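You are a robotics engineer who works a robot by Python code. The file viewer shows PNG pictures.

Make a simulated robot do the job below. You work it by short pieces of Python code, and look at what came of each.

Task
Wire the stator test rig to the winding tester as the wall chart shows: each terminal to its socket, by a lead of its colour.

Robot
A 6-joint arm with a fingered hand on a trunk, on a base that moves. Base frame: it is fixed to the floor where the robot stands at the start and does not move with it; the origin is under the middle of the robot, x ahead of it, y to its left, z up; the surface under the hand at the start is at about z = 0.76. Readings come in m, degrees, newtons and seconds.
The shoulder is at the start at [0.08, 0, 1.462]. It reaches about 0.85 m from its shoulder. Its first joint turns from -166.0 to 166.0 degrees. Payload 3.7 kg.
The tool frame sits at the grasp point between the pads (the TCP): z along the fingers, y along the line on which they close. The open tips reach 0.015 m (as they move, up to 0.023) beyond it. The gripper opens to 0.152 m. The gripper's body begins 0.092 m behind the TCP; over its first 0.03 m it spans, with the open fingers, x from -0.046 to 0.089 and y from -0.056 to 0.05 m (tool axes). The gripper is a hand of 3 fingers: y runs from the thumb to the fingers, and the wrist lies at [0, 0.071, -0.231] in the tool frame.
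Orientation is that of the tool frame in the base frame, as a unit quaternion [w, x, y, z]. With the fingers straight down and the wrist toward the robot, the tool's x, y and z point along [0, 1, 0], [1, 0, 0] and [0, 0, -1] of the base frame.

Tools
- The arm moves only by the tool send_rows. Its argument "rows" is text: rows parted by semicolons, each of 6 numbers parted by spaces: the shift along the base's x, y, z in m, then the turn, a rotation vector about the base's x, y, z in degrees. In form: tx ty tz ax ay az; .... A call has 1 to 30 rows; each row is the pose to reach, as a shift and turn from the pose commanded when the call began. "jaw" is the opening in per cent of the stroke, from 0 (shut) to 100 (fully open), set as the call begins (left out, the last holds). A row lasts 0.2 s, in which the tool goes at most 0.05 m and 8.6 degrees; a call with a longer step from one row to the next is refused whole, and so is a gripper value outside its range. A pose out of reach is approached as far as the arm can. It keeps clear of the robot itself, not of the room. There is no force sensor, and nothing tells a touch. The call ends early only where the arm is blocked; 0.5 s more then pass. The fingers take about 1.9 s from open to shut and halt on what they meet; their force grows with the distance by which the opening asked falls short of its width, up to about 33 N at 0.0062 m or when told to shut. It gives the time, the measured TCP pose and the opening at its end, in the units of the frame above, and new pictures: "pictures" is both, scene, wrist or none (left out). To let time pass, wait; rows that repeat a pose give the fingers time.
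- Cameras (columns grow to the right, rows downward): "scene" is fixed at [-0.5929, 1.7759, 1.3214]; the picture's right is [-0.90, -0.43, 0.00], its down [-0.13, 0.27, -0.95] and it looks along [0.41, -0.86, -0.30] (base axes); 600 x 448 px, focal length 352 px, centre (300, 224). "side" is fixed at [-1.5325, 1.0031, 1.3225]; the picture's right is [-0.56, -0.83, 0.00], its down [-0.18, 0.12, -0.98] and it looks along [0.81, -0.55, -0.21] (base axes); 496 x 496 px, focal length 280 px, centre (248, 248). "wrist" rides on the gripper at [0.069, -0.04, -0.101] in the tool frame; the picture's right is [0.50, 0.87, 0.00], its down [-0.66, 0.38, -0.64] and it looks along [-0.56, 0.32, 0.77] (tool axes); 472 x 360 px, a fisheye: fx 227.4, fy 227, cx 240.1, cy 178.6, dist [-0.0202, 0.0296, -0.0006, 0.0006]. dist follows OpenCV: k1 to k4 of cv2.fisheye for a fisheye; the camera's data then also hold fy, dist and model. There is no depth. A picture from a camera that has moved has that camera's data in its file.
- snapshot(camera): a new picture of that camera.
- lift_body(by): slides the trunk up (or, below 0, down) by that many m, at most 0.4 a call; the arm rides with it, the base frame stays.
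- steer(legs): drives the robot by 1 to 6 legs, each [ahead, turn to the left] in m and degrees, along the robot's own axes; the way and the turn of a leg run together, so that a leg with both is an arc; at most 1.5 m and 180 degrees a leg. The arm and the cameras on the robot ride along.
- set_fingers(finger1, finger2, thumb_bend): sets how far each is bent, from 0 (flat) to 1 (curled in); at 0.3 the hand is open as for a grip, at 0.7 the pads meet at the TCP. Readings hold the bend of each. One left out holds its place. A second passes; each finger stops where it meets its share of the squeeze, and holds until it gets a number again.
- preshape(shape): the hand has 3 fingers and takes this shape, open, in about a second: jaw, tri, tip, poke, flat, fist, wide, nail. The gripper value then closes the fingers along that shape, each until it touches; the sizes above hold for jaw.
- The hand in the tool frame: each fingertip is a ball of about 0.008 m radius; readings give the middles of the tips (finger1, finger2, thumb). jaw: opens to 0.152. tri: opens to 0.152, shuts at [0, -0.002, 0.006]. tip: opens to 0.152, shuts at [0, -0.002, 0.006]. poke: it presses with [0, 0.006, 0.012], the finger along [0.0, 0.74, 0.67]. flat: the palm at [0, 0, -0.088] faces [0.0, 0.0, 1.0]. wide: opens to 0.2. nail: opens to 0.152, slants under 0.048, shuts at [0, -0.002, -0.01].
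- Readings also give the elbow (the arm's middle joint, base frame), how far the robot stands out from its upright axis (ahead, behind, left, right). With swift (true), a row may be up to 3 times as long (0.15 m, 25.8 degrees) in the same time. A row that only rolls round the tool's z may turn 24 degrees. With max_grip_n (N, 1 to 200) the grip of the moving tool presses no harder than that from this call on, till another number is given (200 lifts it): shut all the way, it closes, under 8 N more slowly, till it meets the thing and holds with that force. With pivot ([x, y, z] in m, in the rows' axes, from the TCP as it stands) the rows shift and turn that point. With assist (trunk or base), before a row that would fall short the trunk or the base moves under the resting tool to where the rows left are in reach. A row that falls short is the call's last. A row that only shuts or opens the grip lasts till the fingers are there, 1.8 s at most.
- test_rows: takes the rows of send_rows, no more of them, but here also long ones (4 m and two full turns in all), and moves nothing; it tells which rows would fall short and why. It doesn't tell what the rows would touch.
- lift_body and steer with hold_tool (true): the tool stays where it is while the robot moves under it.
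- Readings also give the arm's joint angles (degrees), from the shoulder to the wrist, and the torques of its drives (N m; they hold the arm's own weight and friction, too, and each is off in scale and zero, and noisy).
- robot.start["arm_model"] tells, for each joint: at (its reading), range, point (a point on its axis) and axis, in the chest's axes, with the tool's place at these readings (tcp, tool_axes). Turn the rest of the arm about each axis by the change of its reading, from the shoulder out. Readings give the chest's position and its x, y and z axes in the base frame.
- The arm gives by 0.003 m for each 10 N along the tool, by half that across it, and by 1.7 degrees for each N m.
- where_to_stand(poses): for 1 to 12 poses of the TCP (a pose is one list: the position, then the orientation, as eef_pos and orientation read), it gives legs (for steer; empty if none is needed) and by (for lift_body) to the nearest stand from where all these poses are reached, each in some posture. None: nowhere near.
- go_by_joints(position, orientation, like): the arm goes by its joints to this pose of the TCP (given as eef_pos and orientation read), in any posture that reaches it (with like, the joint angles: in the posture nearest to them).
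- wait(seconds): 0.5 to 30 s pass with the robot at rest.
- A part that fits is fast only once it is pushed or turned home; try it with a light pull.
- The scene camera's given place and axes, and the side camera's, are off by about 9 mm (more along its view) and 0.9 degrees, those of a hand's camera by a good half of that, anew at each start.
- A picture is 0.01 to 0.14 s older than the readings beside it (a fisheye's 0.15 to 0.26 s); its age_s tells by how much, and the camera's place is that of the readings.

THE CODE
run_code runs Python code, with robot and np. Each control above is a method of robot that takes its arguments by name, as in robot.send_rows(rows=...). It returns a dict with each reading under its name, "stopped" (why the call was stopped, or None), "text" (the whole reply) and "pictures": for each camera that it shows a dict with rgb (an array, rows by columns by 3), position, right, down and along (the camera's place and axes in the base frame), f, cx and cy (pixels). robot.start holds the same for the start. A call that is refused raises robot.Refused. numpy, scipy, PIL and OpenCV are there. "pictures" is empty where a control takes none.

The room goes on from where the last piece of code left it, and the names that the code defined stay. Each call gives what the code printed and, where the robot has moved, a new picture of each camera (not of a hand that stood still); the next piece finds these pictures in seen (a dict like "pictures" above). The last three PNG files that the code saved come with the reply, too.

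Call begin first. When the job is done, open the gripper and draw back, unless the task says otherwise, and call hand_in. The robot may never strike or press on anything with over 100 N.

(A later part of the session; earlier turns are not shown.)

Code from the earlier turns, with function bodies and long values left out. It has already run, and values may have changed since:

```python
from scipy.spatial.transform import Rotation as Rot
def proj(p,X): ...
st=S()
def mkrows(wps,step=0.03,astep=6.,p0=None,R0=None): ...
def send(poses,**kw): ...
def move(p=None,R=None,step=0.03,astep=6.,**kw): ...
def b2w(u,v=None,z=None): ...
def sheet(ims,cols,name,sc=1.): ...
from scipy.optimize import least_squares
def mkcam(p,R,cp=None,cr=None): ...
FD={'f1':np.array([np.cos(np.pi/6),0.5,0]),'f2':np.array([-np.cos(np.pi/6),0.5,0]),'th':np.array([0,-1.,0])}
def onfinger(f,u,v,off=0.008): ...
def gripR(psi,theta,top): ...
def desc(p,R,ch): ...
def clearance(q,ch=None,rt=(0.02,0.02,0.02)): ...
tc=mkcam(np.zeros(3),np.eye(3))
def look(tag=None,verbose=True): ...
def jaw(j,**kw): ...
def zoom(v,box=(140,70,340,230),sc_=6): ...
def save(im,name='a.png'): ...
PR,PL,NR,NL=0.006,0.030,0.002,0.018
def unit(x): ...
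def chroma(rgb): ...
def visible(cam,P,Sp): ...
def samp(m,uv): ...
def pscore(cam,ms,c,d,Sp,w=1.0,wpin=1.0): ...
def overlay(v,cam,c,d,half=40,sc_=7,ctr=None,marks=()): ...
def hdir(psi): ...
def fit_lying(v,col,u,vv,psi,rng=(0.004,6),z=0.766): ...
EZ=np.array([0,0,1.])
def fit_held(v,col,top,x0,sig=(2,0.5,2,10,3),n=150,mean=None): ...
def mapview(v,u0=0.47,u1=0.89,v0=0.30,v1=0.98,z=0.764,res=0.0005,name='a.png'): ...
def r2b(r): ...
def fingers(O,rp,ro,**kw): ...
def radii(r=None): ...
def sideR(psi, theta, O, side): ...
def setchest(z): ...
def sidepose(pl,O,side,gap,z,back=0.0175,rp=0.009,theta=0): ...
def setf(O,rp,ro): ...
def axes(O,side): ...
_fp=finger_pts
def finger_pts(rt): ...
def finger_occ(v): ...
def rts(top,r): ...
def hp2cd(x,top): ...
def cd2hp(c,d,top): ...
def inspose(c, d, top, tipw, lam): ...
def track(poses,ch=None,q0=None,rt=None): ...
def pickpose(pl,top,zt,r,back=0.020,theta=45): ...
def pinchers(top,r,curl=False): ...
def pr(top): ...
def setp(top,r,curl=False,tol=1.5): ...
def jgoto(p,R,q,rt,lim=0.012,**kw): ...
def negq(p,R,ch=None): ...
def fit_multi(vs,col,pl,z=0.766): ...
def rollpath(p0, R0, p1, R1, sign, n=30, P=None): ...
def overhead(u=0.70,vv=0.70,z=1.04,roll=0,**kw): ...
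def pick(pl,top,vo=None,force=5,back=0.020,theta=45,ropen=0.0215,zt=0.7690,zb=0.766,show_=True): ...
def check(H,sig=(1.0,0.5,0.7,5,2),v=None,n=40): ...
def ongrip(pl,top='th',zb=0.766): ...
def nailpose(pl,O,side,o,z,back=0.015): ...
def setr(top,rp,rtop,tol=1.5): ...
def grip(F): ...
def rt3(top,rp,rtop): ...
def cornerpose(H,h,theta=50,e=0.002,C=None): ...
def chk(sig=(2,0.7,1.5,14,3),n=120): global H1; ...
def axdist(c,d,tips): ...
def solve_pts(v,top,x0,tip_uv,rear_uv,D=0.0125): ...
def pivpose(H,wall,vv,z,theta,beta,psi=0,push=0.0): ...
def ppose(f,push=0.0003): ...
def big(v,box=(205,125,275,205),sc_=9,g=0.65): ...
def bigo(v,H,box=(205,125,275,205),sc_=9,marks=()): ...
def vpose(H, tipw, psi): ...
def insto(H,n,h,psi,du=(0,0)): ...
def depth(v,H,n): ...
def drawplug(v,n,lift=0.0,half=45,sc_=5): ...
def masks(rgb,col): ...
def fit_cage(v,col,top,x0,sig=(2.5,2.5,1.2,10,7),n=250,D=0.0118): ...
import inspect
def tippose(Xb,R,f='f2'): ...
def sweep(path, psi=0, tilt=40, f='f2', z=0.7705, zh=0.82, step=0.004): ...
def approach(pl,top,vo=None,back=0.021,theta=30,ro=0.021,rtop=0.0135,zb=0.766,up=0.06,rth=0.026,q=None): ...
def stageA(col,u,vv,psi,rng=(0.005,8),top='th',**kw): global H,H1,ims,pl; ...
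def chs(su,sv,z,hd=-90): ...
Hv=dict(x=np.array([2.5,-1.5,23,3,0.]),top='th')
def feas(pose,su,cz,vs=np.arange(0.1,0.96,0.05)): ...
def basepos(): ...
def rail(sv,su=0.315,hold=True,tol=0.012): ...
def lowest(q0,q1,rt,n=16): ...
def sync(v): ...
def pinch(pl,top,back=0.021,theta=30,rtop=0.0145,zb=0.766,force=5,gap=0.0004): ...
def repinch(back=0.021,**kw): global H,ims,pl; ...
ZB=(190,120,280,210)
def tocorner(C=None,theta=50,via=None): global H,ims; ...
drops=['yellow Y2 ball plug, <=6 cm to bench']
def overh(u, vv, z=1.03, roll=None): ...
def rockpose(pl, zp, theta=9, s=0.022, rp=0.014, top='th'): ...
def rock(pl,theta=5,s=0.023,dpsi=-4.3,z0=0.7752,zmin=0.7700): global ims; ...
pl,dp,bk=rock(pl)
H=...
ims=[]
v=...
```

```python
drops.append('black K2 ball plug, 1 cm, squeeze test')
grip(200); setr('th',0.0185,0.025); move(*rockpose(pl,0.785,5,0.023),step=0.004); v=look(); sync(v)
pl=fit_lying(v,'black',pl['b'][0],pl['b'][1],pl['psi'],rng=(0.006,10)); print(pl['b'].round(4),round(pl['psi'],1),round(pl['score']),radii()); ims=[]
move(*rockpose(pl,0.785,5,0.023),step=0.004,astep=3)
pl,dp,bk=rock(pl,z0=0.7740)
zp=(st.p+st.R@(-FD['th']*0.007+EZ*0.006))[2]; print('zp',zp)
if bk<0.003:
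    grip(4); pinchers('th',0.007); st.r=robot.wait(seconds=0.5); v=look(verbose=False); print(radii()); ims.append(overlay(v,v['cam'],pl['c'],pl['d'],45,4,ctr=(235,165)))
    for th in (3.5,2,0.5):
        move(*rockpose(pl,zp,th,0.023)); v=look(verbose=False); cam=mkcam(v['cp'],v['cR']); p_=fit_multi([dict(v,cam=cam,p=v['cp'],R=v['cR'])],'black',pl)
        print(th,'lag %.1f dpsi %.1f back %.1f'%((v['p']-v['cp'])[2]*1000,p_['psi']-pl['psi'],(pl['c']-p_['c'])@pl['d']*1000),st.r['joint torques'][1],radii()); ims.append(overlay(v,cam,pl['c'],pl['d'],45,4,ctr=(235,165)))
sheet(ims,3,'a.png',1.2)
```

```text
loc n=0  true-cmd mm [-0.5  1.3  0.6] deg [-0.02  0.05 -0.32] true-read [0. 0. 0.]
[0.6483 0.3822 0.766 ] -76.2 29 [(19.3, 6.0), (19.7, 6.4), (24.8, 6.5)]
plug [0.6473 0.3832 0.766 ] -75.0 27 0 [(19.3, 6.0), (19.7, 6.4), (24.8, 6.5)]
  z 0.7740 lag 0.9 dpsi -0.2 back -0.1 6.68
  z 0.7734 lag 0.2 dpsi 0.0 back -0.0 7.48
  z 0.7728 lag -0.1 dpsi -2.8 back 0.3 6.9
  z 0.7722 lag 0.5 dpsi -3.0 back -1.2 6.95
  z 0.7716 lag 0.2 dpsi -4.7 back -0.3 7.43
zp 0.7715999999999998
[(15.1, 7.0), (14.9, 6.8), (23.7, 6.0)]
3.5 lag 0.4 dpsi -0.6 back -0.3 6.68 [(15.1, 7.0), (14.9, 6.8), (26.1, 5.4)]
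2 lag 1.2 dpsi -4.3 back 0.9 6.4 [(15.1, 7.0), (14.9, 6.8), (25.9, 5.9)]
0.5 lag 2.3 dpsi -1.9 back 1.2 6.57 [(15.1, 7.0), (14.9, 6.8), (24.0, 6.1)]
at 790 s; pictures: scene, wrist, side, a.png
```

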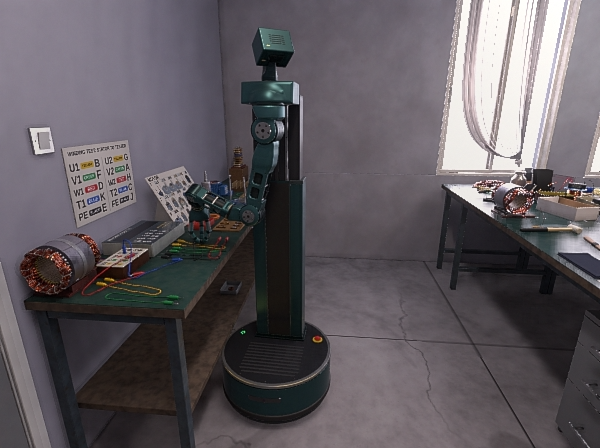

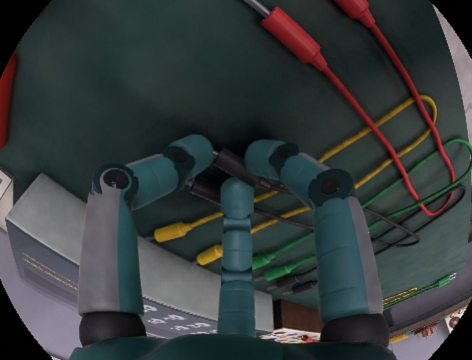

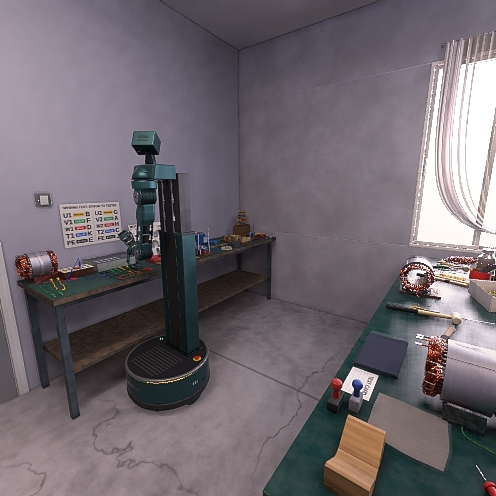

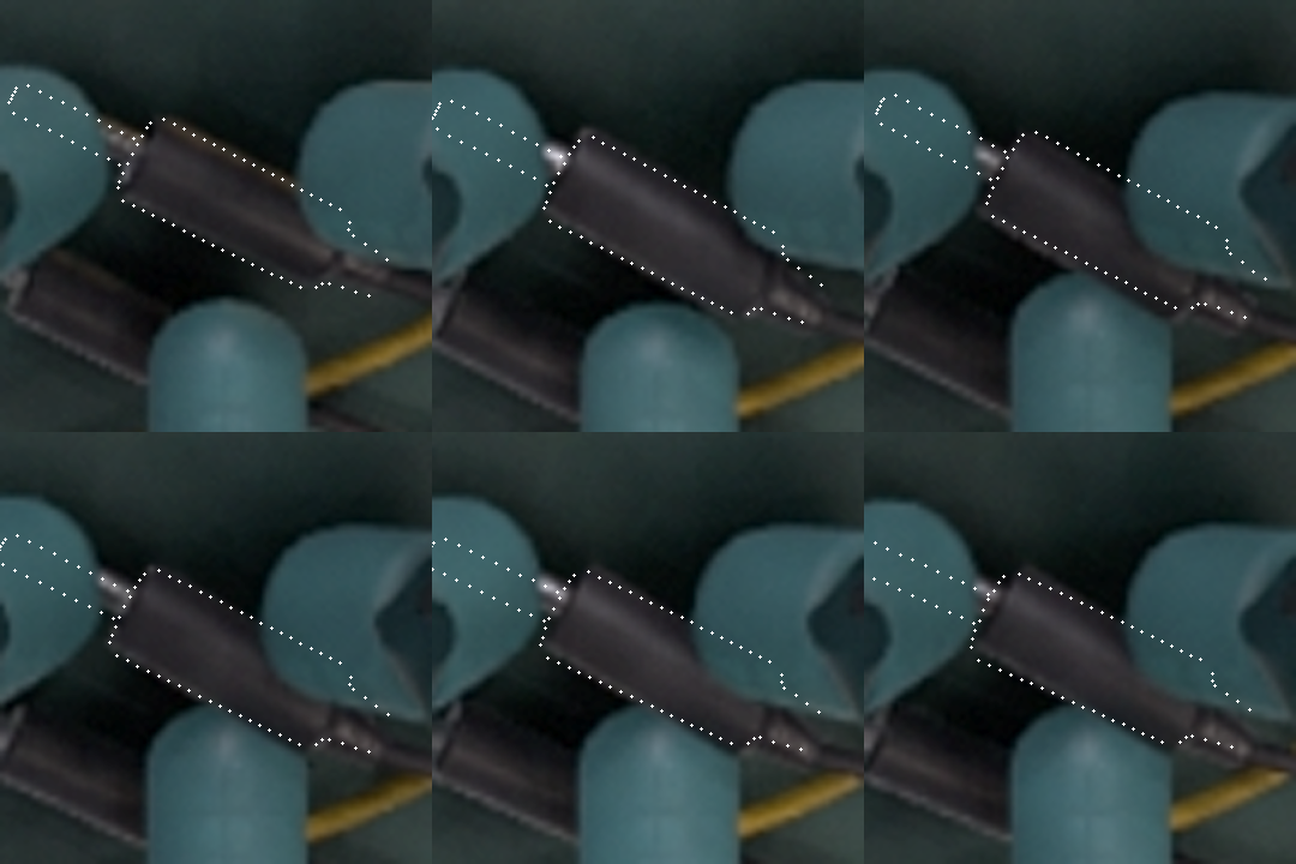

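```python
ims=[]
for z,th in ((0.7716,3),(0.7708,4.5),(0.7702,5.5)):
    move(*rockpose(pl,z,th,0.023)); v=look(verbose=False); print(z,th,'lag %.1f'%((v['p']-v['cp'])[2]*1000),st.r['joint torques'][1],radii())
ims.append(zoom(v,ZB,4))
move(st.p+[0,0,0.011],step=0.003); v=look(verbose=False); ims.append(zoom(v,ZB,4))
H=fit_held(v,'black','th',[-1,0,23,73,0],sig=(2,1,1.5,6,3)); print(H['x'].round(1),H['score'],radii())
for F in (7,10,14):
    grip(F); pinchers('th',0.007); st.r=robot.wait(seconds=1.5)
    print(F,end=' '); H1,v=check(H,sig=(2,1,1.5,6,3)); ims.append(zoom(v,ZB,4))
    if np.mean([x[0] for x in radii()[:2]])<12.5: break
sheet(ims,3,'a.png',1.2)
```

```text
0.7716 3 lag 0.6 7.59 [(15.1, 7.0), (14.9, 6.8), (25.6, 6.6)]
0.7708 4.5 lag 1.2 6.51 [(15.1, 7.0), (14.9, 6.8), (25.6, 6.6)]
0.7702 5.5 lag 0.8 6.66 [(15.1, 7.0), (14.9, 6.8), (25.6, 6.6)]
[-4.3  1.1 24.1 64.5  1.6] 9.900660239587953 [(13.9, 7.7), (13.6, 5.6), (25.3, 6.1)]
7 t 798.1 [-5.2  1.4 24.5 66.1 -0.3] 12 [(8.6, 6.1), (9.3, 6.5), (25.3, 6.1)]
at 798 s; pictures: scene, wrist, side, a.png
```

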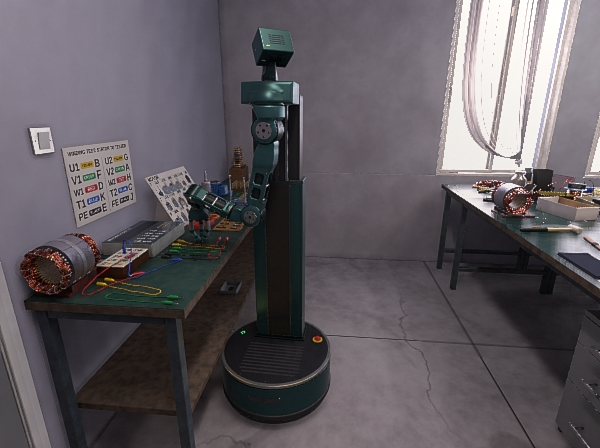

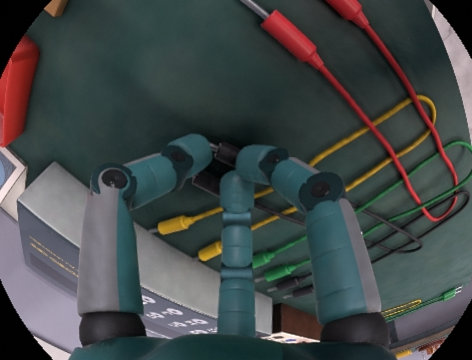

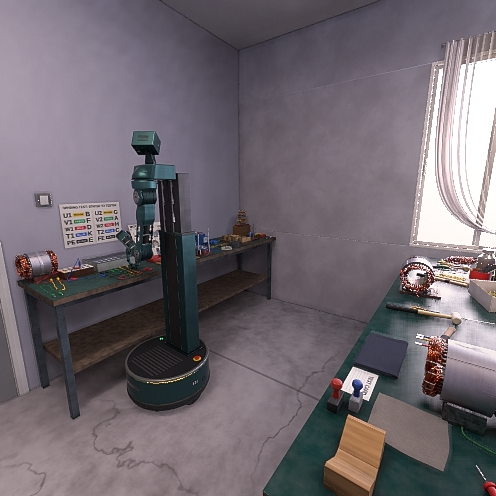

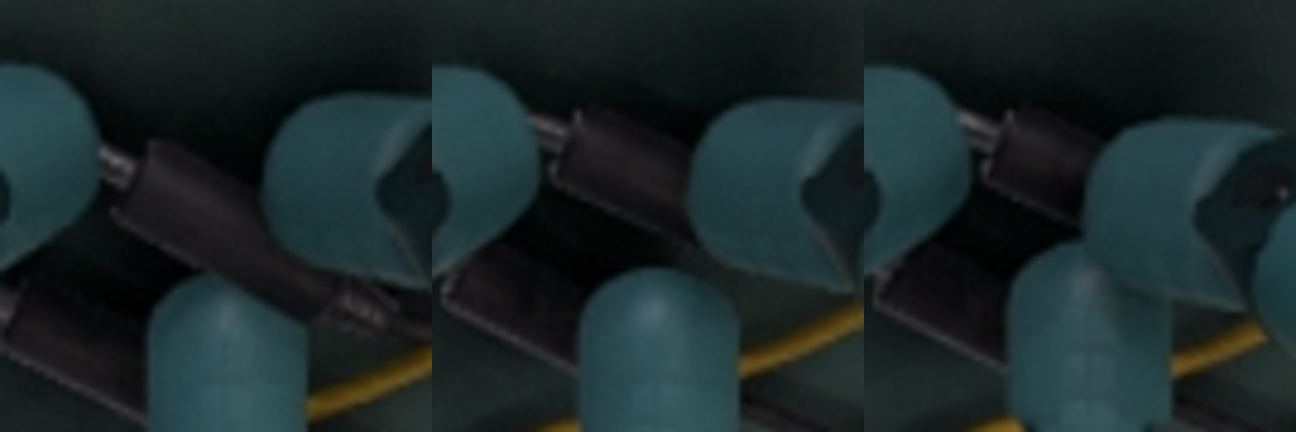

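```python
grip(200); setr('th',0.0185,0.025); move(*rockpose(pl,0.785,5,0.023),step=0.004); v=look(); sync(v)
pl=fit_lying(v,'black',pl['b'][0],pl['b'][1],pl['psi'],rng=(0.006,10)); print(pl['b'].round(4),round(pl['psi'],1),round(pl['score']),radii()); ims=[]
move(*rockpose(pl,0.785,5,0.023),step=0.004,astep=3)
pl,dp,bk=rock(pl,z0=0.7740); ims=ims[1:]
zp=(st.p+st.R@(-FD['th']*0.007+EZ*0.006))[2]; print('zp',zp)
def rep(tag):
    v=look(verbose=False); print(tag,'lag %.1f'%((v['p']-v['cp'])[2]*1000),st.r['joint torques'][1],radii()); ims.append(zoom(v,ZB,4)); return v
if bk<0.003:
    grip(4); pinchers('th',0.007); rep('4N')
    move(*rockpose(pl,zp-0.0003,3,0.023)); rep('firm')
    grip(7); pinchers('th',0.007); st.r=robot.wait(seconds=0.5); rep('7N')
    move(*rockpose(pl,zp-0.0012,4.5,0.023)); rep('settle')
    move(st.p+[0,0,0.011],step=0.003); v=rep('lift')
    H=fit_held(v,'black','th',[-2,0,23,75,0],sig=(2,1,1.5,6,3)); print(H['x'].round(1),H['score'])
sheet(ims,3,'a.png',1.2)
```

```text
loc n=0  true-cmd mm [1.7 0.  0. ] deg [ 0.19  0.1  -0.38] true-read [0. 0. 0.]
[0.65   0.3825 0.766 ] -76.2 26 [(19.7, 6.3), (19.0, 6.4), (25.3, 6.1)]
plug [0.6502 0.3826 0.766 ] -73.6 33 0 [(19.7, 6.3), (19.0, 6.4), (25.3, 6.1)]
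  z 0.7740 lag 0.5 dpsi -0.5 back -0.2 7.09
  z 0.7734 lag 1.1 dpsi -0.1 back -0.2 7.84
  z 0.7728 lag 0.3 dpsi -0.3 back 0.1 7.08
  z 0.7722 lag 0.4 dpsi -3.7 back 0.0 7.09
  z 0.7716 lag -0.7 dpsi -4.0 back 0.2 7.04
  z 0.7710 lag -0.3 dpsi 1.1 back 6.3 7.13
zp 0.7709999999999998
at 812 s; pictures: scene, wrist, side, a.png
```

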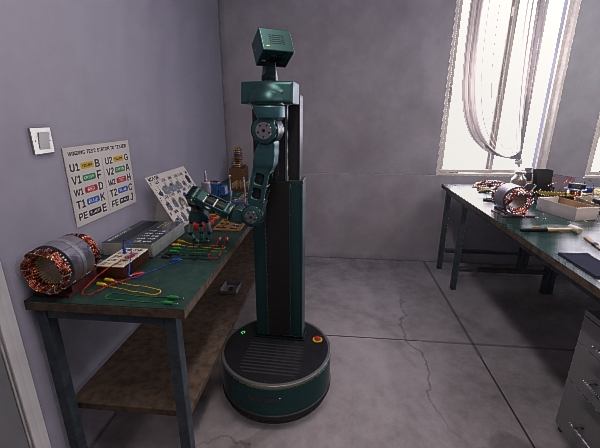

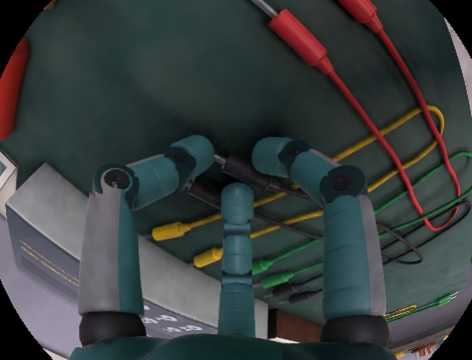

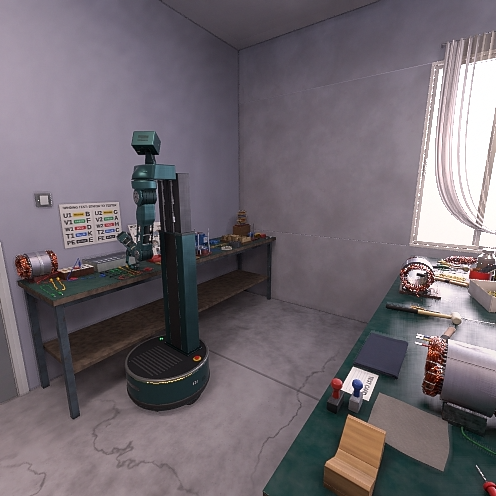

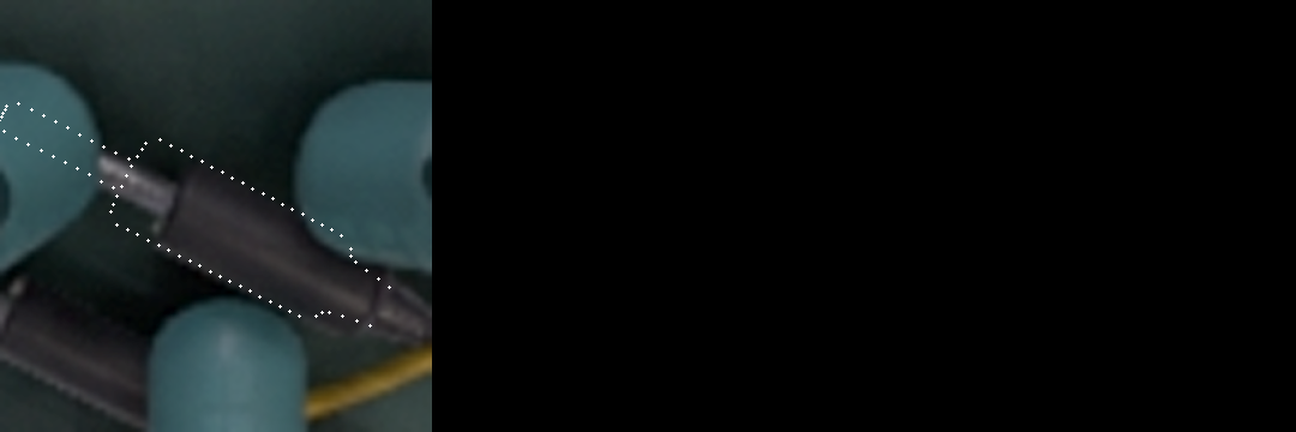

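```python
grip(200); move(*rockpose(pl,0.785,5,0.023),step=0.004); v=look(); sync(v)
pl=fit_lying(v,'black',pl['b'][0]-0.002,pl['b'][1]+0.006,pl['psi'],rng=(0.005,8)); print(pl['b'].round(4),round(pl['psi'],1),round(pl['score']),radii()); ims=[]
move(*rockpose(pl,0.785,5,0.023),step=0.004,astep=3)
pl,dp,bk=rock(pl,z0=0.7740,dpsi=-2.4); ims=ims[1:]
zp=(st.p+st.R@(-FD['th']*0.007+EZ*0.006))[2]; print('zp',zp)
if bk<0.003:
    grip(4); pinchers('th',0.007); rep('4N')
    move(*rockpose(pl,zp-0.0007,3,0.023)); rep('firm')
    grip(7); pinchers('th',0.007); st.r=robot.wait(seconds=0.5); rep('7N')
    move(*rockpose(pl,zp-0.0016,4.5,0.023)); rep('settle')
    move(st.p+[0,0,0.011],step=0.003); v=rep('lift')
    H=fit_held(v,'black','th',[-2,0,23,75,0],sig=(2,1,1.5,6,3)); print(H['x'].round(1),H['score'])
sheet(ims,3,'a.png',1.2)
```

```text
loc n=0  true-cmd mm [-0.5 -1.  -0.1] deg [ 0.16 -0.05  0.01] true-read [0. 0. 0.]
[0.6501 0.388  0.766 ] -69.7 29 [(19.7, 6.3), (19.0, 6.4), (25.1, 6.0)]
plug [0.6493 0.3888 0.766 ] -68.0 29 0 [(19.7, 6.3), (19.0, 6.4), (25.1, 6.0)]
  z 0.7740 lag 0.2 dpsi -0.4 back -0.2 6.5
  z 0.7734 lag 0.7 dpsi -1.4 back -0.3 7.4
  z 0.7728 lag -0.2 dpsi 2.4 back -0.7 7.44
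  z 0.7722 lag 0.2 dpsi -2.7 back -0.4 6.81
zp 0.7721999999999999
4N lag 1.6 6.45 [(14.8, 7.3), (14.9, 7.7), (25.1, 7.6)]
firm lag 1.3 5.66 [(14.8, 7.3), (14.9, 7.7), (25.6, 7.7)]
7N lag 1.1 5.68 [(14.4, 6.6), (14.4, 8.3), (26.7, 7.8)]
settle lag 0.3 7.05 [(14.3, 7.0), (14.8, 8.1), (24.1, 5.3)]
lift lag 0.4 7.81 [(14.5, 7.6), (13.7, 7.8), (26.2, 6.3)]
[-5.2  0.9 22.6 83.4 -3.1] 22.268147104003784
at 834 s; pictures: scene, wrist, side, a.png
```

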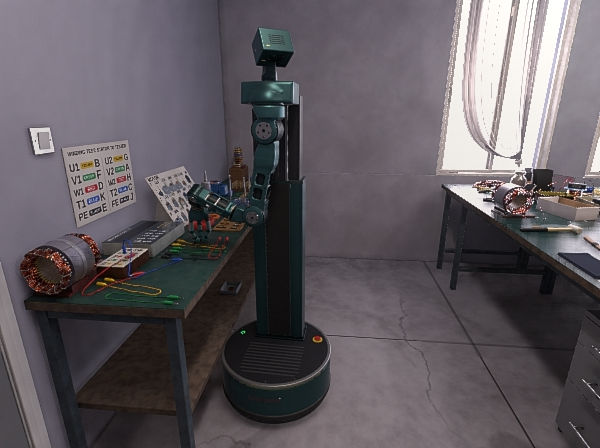

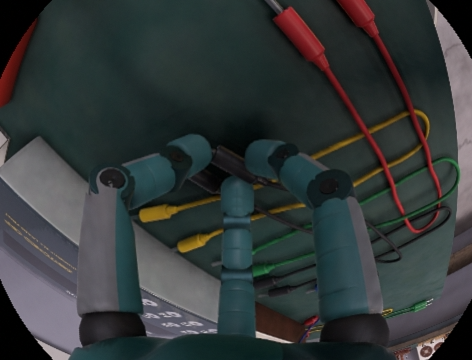

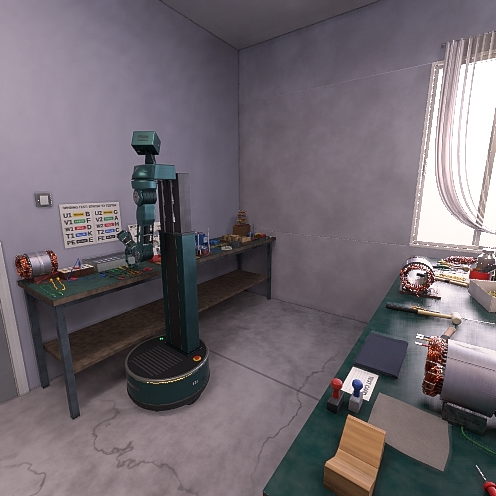

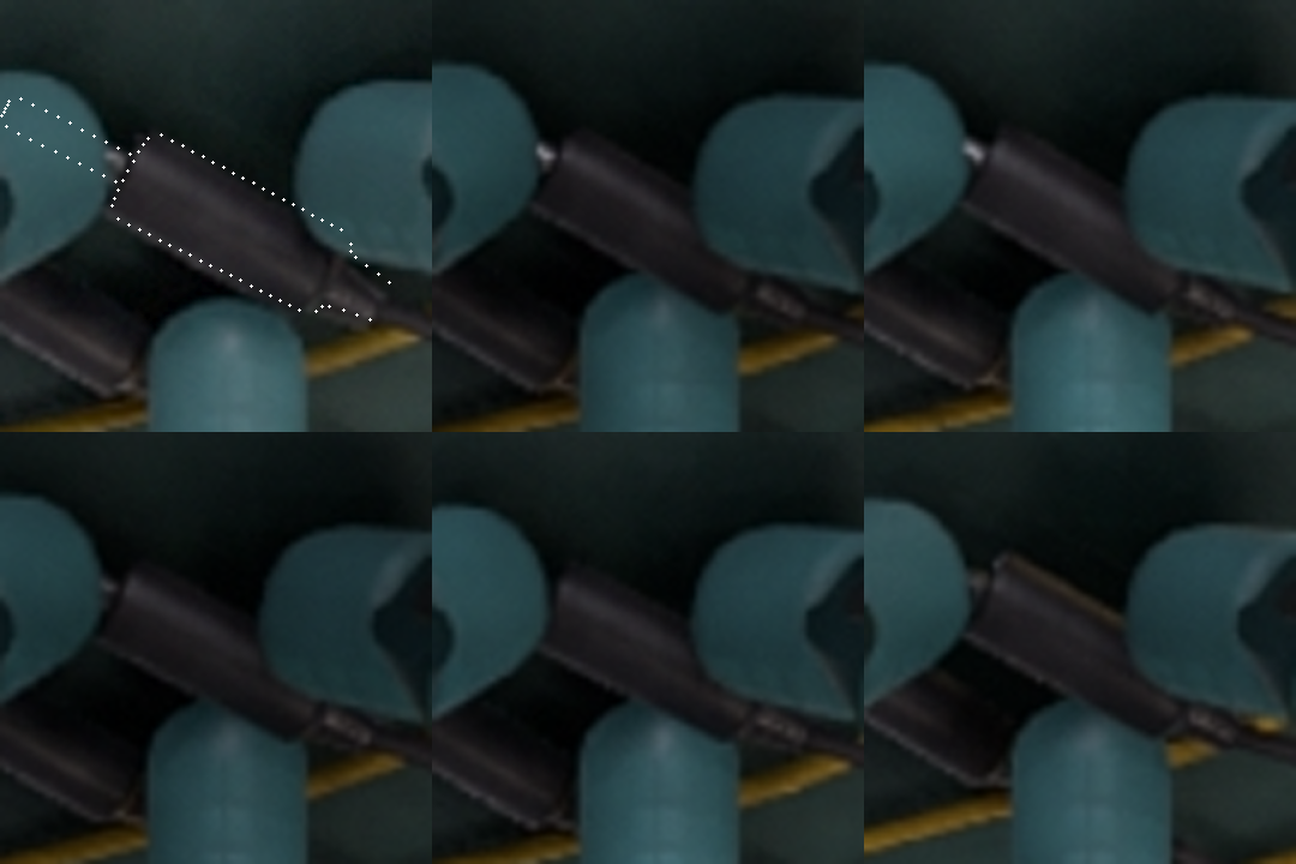

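```python
move(st.p+b2w(-0.012,-0.022,-0.004),step=0.004); move(st.p+[0,0,-0.006],step=0.003)
grip(200); setr('th',0.022,0.03); move(st.p+[0,0,0.025],step=0.008)
st.r=robot.preshape(shape='nail'); v=look(); sync(v)
pl=fit_lying(v,'black',pl['b'][0]-0.012,pl['b'][1]-0.022,pl['psi'],rng=(0.008,12)); print(pl['b'].round(4),round(pl['psi'],1),round(pl['score']))
ims=[overlay(v,v['cam'],pl['c'],pl['d'],45,4)]
for j in (40,30,25,20,15):
    jaw(j); st.r=robot.wait(seconds=0.5); print(j,radii(),st.r['gripper_width'])
v=look(); ims.append(overlay(v,v['cam'],pl['c'],pl['d'],45,4)); sheet(ims,2,'a.png')
```

```text
loc n=2 med px 0.06 true-cmd mm [ 0.9  0.8 -0. ] deg [-0.17  0.01  0.22] true-read [ 0.6 -0.4  0.1]
[0.6369 0.3645 0.766 ] -72.4 43
40 [(38.1, -2.5), (37.9, -1.0), (39.6, -1.0)] 0.06
30 [(30.9, -10.1), (30.1, -10.0), (30.9, -9.9)] 0.0469
25 [(26.0, -10.4), (28.1, -10.0), (26.6, -9.7)] 0.0359
20 [(23.5, -10.5), (22.3, -10.0), (22.6, -9.8)] 0.0295
15 [(20.6, -9.8), (19.6, -10.5), (20.0, -10.7)] 0.0222
loc n=1  true-cmd mm [-0.6  0.4 -0.1] deg [0.02 0.   0.02] true-read [0. 0. 0.]
at 851 s; pictures: scene, wrist, side, a.png
```

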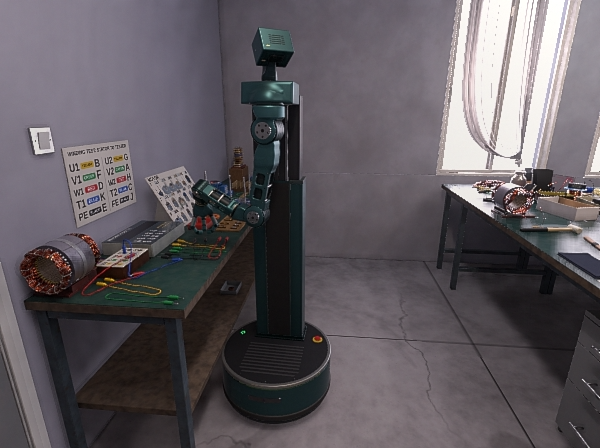

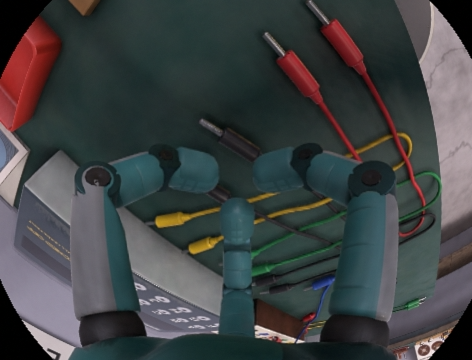

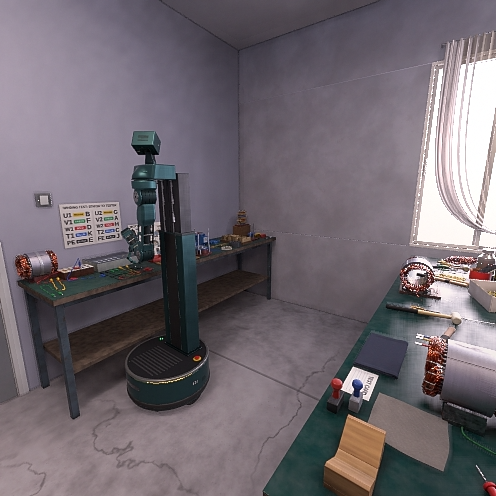

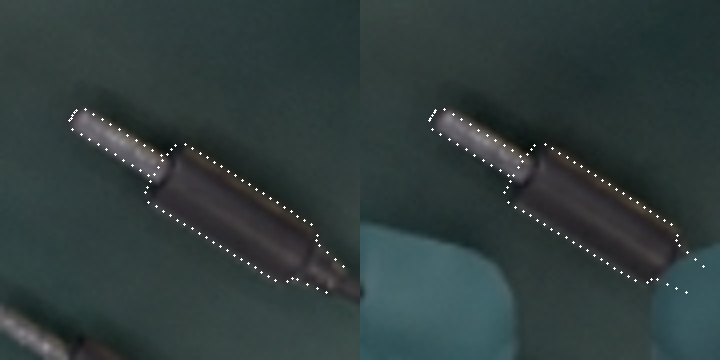

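```python
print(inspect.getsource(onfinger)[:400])
print(onfinger('th',168,158,0.010),onfinger('th',96,176,0.010),onfinger('f1',305,157,0.010),onfinger('f1',373,176,0.010))
def npose(pl,zp,theta=25,s=0.022,rp=0.014,top='th'):
    R=gripR(pl['psi'],theta,top); G_=pl['c']-pl['d']*s; p=G_-R@(-FD[top]*0.007+EZ*-0.010)
    p[2]=zp-(R@(-FD[top]*rp/2+EZ*-0.010))[2]; return p,R
ZN=(190,130,290,220)
ps=mkrows([npose(pl,0.80),npose(pl,0.782)],0.008,4); print(track(ps)); send(ps); v=look(); sync(v)
pl=fit_lying(v,'black',pl['b'][0],pl['b'][1],pl['psi'],rng=(0.002,3)); print(pl['b'].round(4),round(pl['psi'],1),round(pl['score']))
ims=[zoom(v,ZN,4)]
for z in(0.775,0.773,0.772,0.771,0.770,0.769,0.768):
    move(*npose(pl,z),step=0.004); v=look(verbose=False); lag=(v['p']-v['cp'])[2]; print(z,'lag %.1f'%(lag*1000),st.r['joint torques'][1],radii())
    if lag>0.0018: break
ims.append(zoom(v,ZN,4)); sheet(ims,2,'a.png',1.3)
```

```text
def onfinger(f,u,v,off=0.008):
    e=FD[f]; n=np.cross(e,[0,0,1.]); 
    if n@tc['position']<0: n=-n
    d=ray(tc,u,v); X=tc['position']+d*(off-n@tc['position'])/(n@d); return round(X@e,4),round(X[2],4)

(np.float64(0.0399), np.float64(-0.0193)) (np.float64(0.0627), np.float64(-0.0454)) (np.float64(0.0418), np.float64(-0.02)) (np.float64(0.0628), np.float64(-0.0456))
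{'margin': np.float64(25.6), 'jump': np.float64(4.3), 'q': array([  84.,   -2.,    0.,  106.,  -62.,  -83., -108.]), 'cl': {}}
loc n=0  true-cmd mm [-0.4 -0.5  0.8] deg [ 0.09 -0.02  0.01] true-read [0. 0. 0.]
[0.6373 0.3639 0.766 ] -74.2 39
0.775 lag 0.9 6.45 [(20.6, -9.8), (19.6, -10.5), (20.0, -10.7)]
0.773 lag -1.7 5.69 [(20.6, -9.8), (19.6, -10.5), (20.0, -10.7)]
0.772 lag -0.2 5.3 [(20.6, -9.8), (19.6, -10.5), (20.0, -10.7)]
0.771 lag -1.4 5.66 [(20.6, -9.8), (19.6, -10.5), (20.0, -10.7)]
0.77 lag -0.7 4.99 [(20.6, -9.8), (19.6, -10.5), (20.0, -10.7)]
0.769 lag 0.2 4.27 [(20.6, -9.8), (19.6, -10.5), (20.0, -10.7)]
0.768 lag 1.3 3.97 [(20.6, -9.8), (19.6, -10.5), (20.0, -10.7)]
at 861 s; pictures: scene, wrist, side, a.png
```

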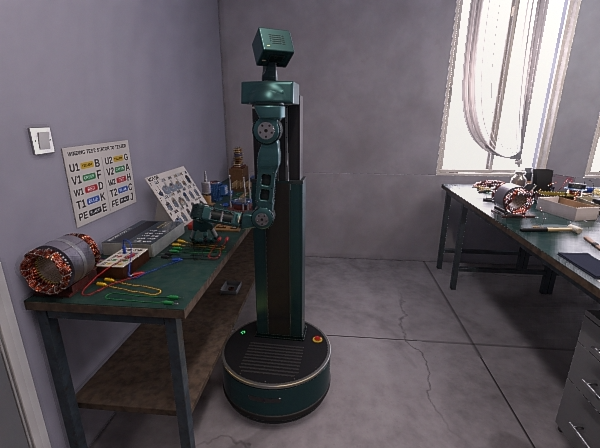

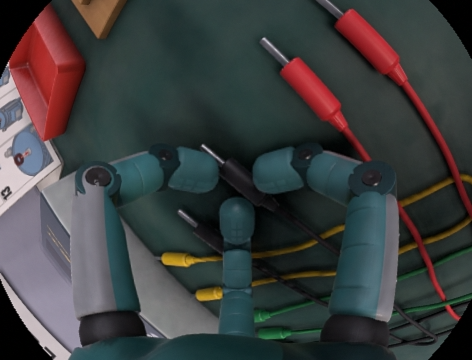

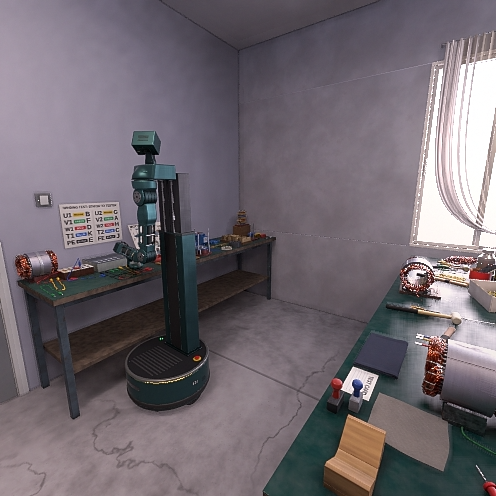

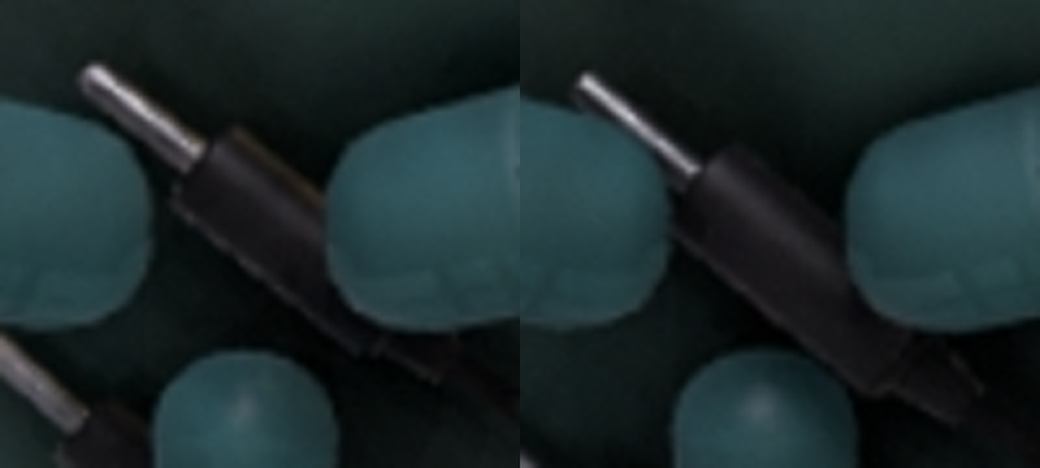

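```python
ims=[]
def rep(tag,box=ZN):
    v=look(verbose=False); print(tag,'lag %.1f'%((v['p']-v['cp'])[2]*1000),st.r['joint torques'][1],radii(),v['w']); ims.append(zoom(v,box,4)); return v
move(*npose(pl,0.7703))
jaw(0,max_grip_n=5); st.r=robot.wait(seconds=1); rep('5N')
move(st.p+[0,0,0.010],step=0.003); rep('lift')
for F in (8,12,18,26):
    jaw(0,max_grip_n=F); st.r=robot.wait(seconds=1); v=rep(F)
    if np.mean([x[0] for x in radii()[:2]])<10.5: break
sheet(ims,3,'a.png',1.1)
```

```text
5N lag 0.2 5.65 [(14.0, -9.9), (13.6, -10.3), (14.8, -9.8)] 0.0122
lift lag -1.1 5.81 [(14.0, -9.9), (13.6, -10.3), (14.9, -10.3)] 0.0116
8 lag -1.2 6.19 [(14.0, -9.9), (13.6, -10.3), (14.2, -11.1)] 0.0117
12 lag -1.2 6.06 [(13.0, -10.0), (13.9, -9.8), (14.2, -11.1)] 0.0114
18 lag -1.2 6.08 [(12.3, -10.0), (13.0, -10.2), (13.2, -11.3)] 0.0101
26 lag -1.2 5.9 [(12.8, -11.4), (13.0, -10.2), (13.2, -11.3)] 0.0103
at 875 s; pictures: scene, wrist, side, a.png
```

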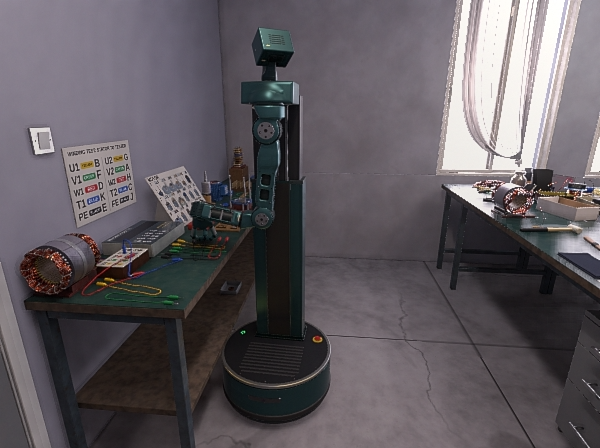

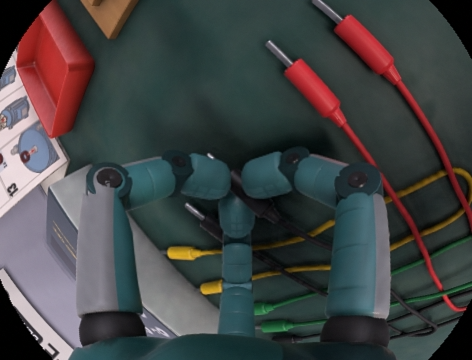

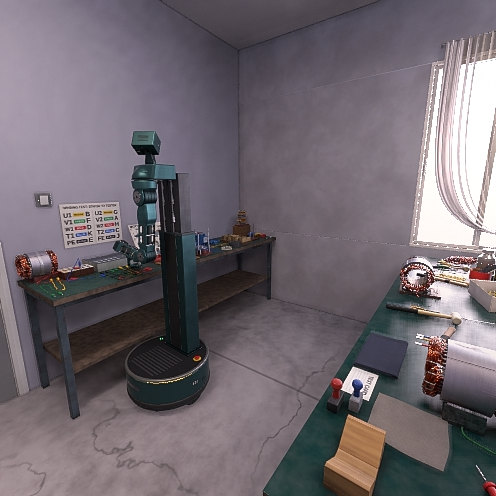

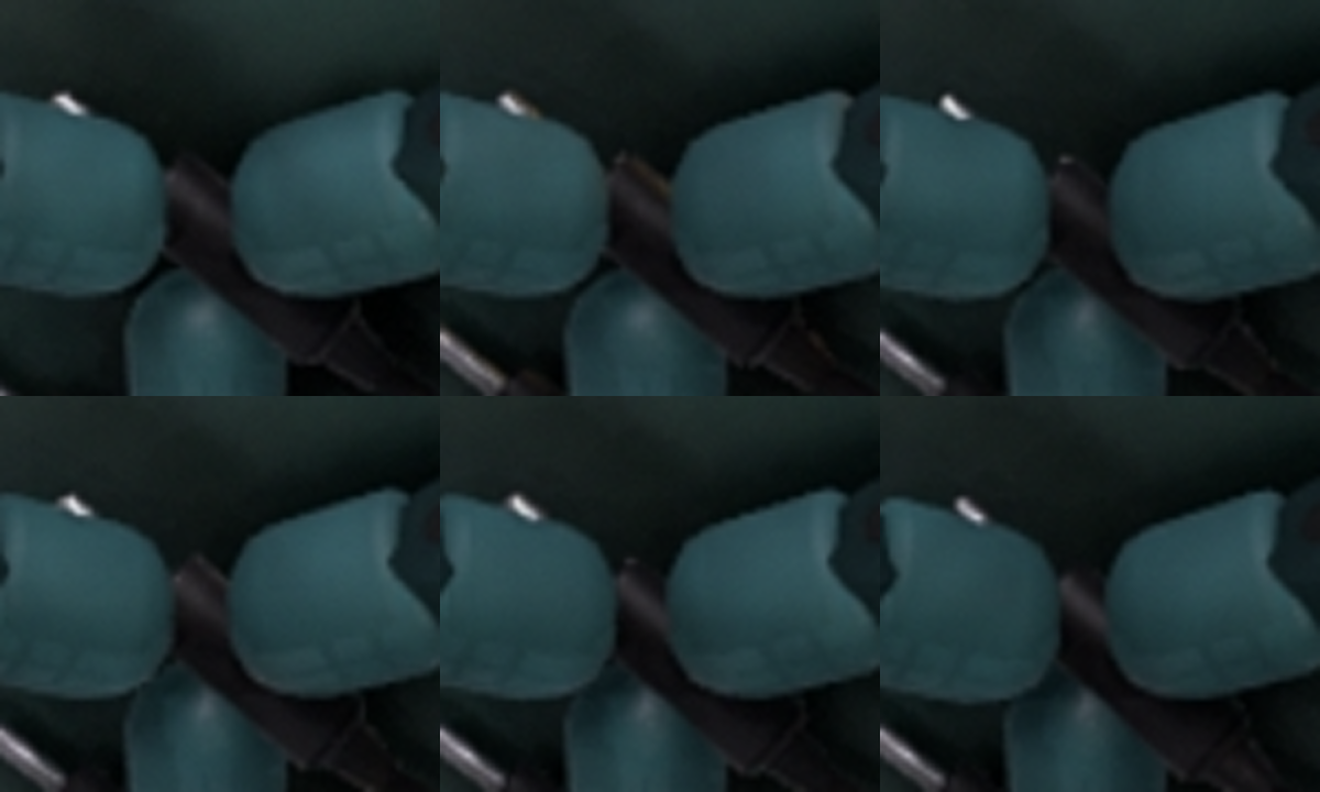

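```python
Z0=-0.010
def hp2cd(x,top):
    t=FD[top]; l=np.cross(EZ,t); b,g=np.radians(x[3]),np.radians(x[4])
    d0=np.sin(b)*t+np.cos(b)*EZ; n=np.cos(b)*t-np.sin(b)*EZ
    d=d0*np.cos(g)+l*np.sin(g); P=-0.0065*t+EZ*Z0+n*x[0]/1000+l*x[1]/1000
    return P+d*x[2]/1000,d,P
def cd2hp(c,d,top):
    t=FD[top]; l=np.cross(EZ,t); b=np.arctan2(d@t,d@EZ); g=np.arcsin(d@l); d0=np.sin(b)*t+np.cos(b)*EZ; n=np.cos(b)*t-np.sin(b)*EZ
    O=-0.0065*t+EZ*Z0; s_=((c-O)@d0)/np.cos(g); P=c-d*s_-O
    return np.array([P@n*1000,P@l*1000,s_*1000,np.degrees(b),np.degrees(g)])
jaw(0,max_grip_n=15); v=look(verbose=False); print(radii())
BN=(195,140,295,235)
Hs=solve_pts(v,'th',[0,0,20,55,0],[209.3,155.2],[269.5,207],D=0.012); print(axdist(Hs['c'],Hs['d'],v['tips']).round(4))
save(np.hstack([big(v,BN,7,0.5),bigo(v,Hs,BN,7)]))
```

```text
[(13.0, -10.1), (13.0, -10.2), (13.2, -11.3)]
[-3.2  1.6 15.3 54.1 -4.5] [-1.7 -0.2  0.2  1.6 -1.6  1.7  3.8]
[0.0104 0.0137 0.0158]
at 876 s; pictures: scene, wrist, side, a.png
```

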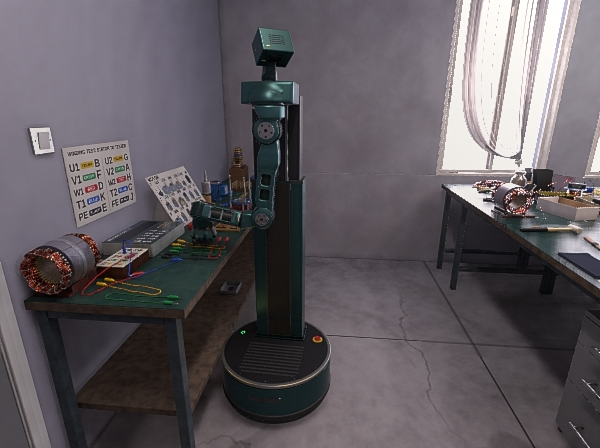

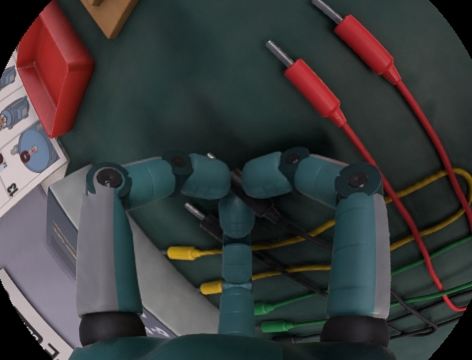

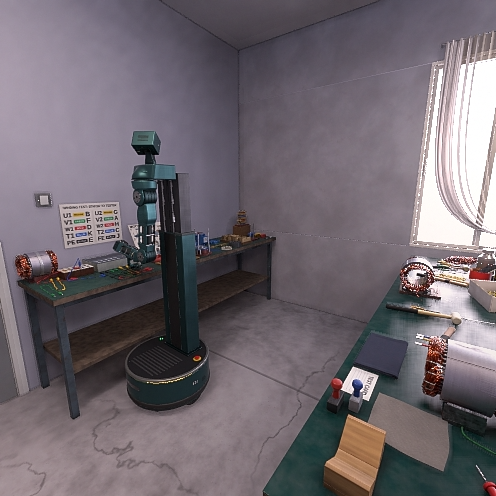

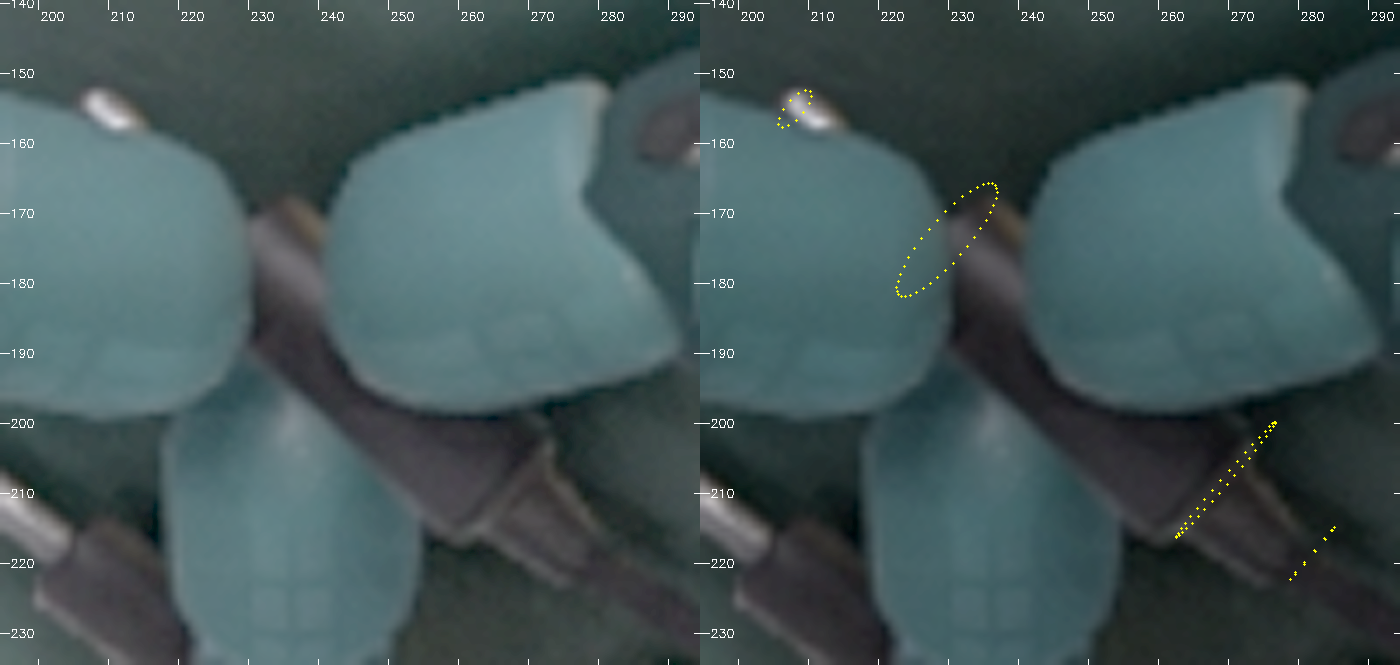

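```python
SHAPE='nail'
def finger_pts(rt):
    if SHAPE!='nail' or rt>0.05: return _fp(rt)
    tip=np.array([rt,-0.010]); dip=np.array([rt+0.0205,-0.0195]); pip=np.array([np.interp(rt,[0.006,0.02,0.031],[0.054,0.063,0.069]),np.interp(rt,[0.006,0.02,0.031],[-0.042,-0.0455,-0.049])]); mcp=np.array([0.036,-0.092])
    return [(tip,0.0085),((tip+dip)/2,0.010),(dip,0.0105),(dip*.67+pip*.33,0.0105),(dip*.33+pip*.67,0.011),(pip,0.013),(pip*.67+mcp*.33,0.013),(pip*.33+mcp*.67,0.013),(mcp,0.014)]
def finger_occ(v):
    S_=[]
    for f,tp in zip(('f1','f2','th'),v['tips']):
        tp=np.array(tp); r_=tp@FD[f]; pts=finger_pts(r_)
        for k,((a,z),rad) in enumerate(pts):
            S_.append(list(FD[f]*a+[0,0,z])+[rad+(0.0015 if k<2 else 0.0)])
    return np.array(S_)
def solve_pts(v,top,x0,tip_uv,rear_uv,D=0.012,sd=(0.001,0.001,0.001)):
    def res(x):
        c,d,P=hp2cd(x,top)
        return np.concatenate([(proj(tc,c+d*NL)-tip_uv)/0.7,(proj(tc,c-d*PL)-rear_uv)/0.7,(axdist(c,d,v['tips'])-D)/np.array(sd)])
    o=least_squares(res,x0); c,d,P=hp2cd(o.x,top); print(o.x.round(1),o.fun.round(1),(axdist(c,d,v['tips'])*1000).round(1)); return dict(x=o.x,c=c,d=d,P=P,tip=c+d*NL,top=top)
Hs=solve_pts(v,'th',[0,0,20,55,0],[208,154.5],[266,209.5],D=0.012,sd=(0.001,0.001,0.003)); Hs['col']='black'
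save(bigo(v,Hs,BN,6))
b0=Hs['x'][3]
for sv in(0.35,0.40,0.45,0.51):
    ch=chs(0.305,sv,1.27,90)
    print(sv,'wall',[desc(*pivpose(Hs,0.7772,0.50,0.811,th,b,-5),ch) for th,b in((15,b0),(30,-8))],'J',desc(*insto(Hv,'J',0,-60),ch),'now',desc(st.p+[0,0,0.06],st.R,ch))
for th,b in((15,b0),(22,b0/2),(30,-8)):
    p,R=pivpose(Hs,0.7772,0.50,0.811,th,b,-5); ch=chs(0.305,0.40,1.27,90); print(clearance(negq(p,R,ch),ch,(0.013,)*3))
```

```text
[-3.   0.1 16.3 51.8 -3. ] [-0.2 -0.  -0.   0.2 -0.2  0.3  1.4] [11.8 12.3 16.2]
0.35 wall ['-27,-67,-149 e102', '-40,-53,-139 e104 | 139,53,40 e104'] J -37,-102,-113 e74 now -72,-114,-106 e105
0.4 wall ['-21,-65,-156 e106', '-32,-49,-148 e108 | 147,49,31 e108'] J -35,-100,-119 e79 now -70,-107,-110 e110
0.45 wall ['-14,-63,-164 e109', '-22,-46,-158 e111 | 157,46,21 e111'] J -34,-99,-124 e82 now -67,-100,-113 e114
0.51 wall ['-', '-'] J -31,-95,-129 e83 now -62,-91,-118 e116
{'arm': (0.144, 'table'), 'fing': (0.008, 'tester'), 'body': (0.08, 'tester')}
{'arm': (0.149, 'table'), 'fing': (0.014, 'tester'), 'body': (0.088, 'tester')}
{'arm': (0.149, 'table'), 'fing': (0.016, 'tester'), 'body': (0.09, 'tester')}
at 876 s; pictures: a.png
```

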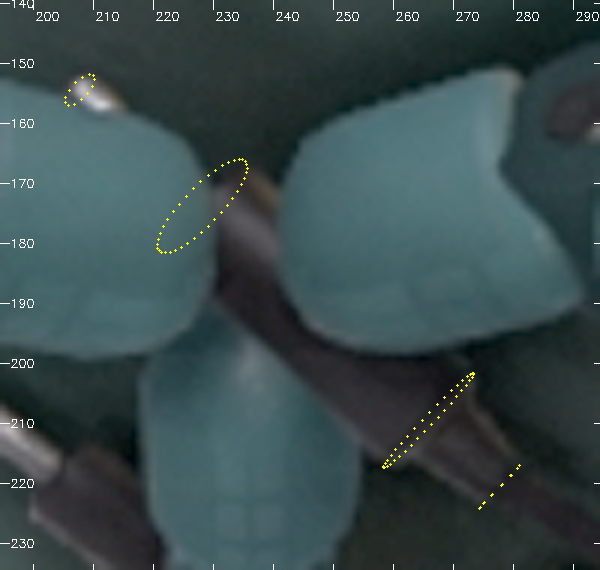

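```python
def pivH(H,beta):
    t=FD[H['top']]; l=np.cross(EZ,t); Qn=-0.0025*t+EZ*(Z0+0.006); M=Rot.from_rotvec(l*np.radians(beta-H['x'][3])).as_matrix()
    return Qn+M@(H['c']-Qn),M@H['d']
def pivpose(H,wall,vv,z,theta,beta,psi=0,push=0.0):
    c,d=pivH(H,beta); R=gripR(psi,theta,H['top']); dw=R@d
    al=np.arcsin(-dw[2]); tipw=b2w(wall-(NR-0.0005)*np.sin(al)+push,vv,z)
    return tipw-R@(c+d*NL),R
print(cd2hp(*pivH(Hs,0),'th').round(1))
ims=[]
move(st.p+b2w(0.01,0,0.06),step=0.01); rep('up',BN)
R=gripR(-45,20,'th'); move(b2w(0.70,0.42,0.84),R,step=0.012,astep=4); rep('mid',BN)
rail(0.42); v=look(); sync(v)
p,R=pivpose(Hs,0.7772,0.50,0.811,15,b0,-5,push=-0.005); ps=mkrows([(p+b2w(-0.015,0,0.005),R),(p,R)],0.012,4.)
tr=track(ps+[pivpose(Hs,0.7772,0.50,0.811,15+15*f,b0-(b0+8)*f,-5) for f in np.linspace(0,1,6)],rt=(0.013,)*3); print(tr); assert tr and tr['margin']>2
send(ps); v=rep('wall',BN); sync(v); print(v['nf'])
sheet(ims,3,'a.png')
```

```text
[ 3.2  0.  15.5 -0.  -3. ]
up lag -0.6 6.36 [(13.0, -10.1), (13.0, -10.2), (13.2, -11.3)] 0.0101
mid lag -0.5 7.24 [(13.0, -10.1), (13.0, -10.2), (13.2, -11.3)] 0.0104
base {'u': 0.303, 'v': 0.341, 'hd': 93.9, 'su': 0.299, 'sv': 0.42, 'z': 1.272}
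loc n=17 med px 0.04 true-cmd mm [ 1.6 -0.1  0. ] deg [-0.18  0.03 -0.03] true-read [1.7 0.  0.1]
{'margin': np.float64(12.6), 'jump': np.float64(3.7), 'q': array([  76.,    3.,    0.,  109.,  -30.,  -47., -151.]), 'cl': {'arm': (0.15, 'table'), 'fing': (0.01, 'tester'), 'body': (0.082, 'tester')}}
wall lag 0.4 9.7 [(13.0, -10.1), (13.0, -10.2), (13.2, -11.3)] 0.0108
12
at 892 s; pictures: scene, wrist, side, a.png
```

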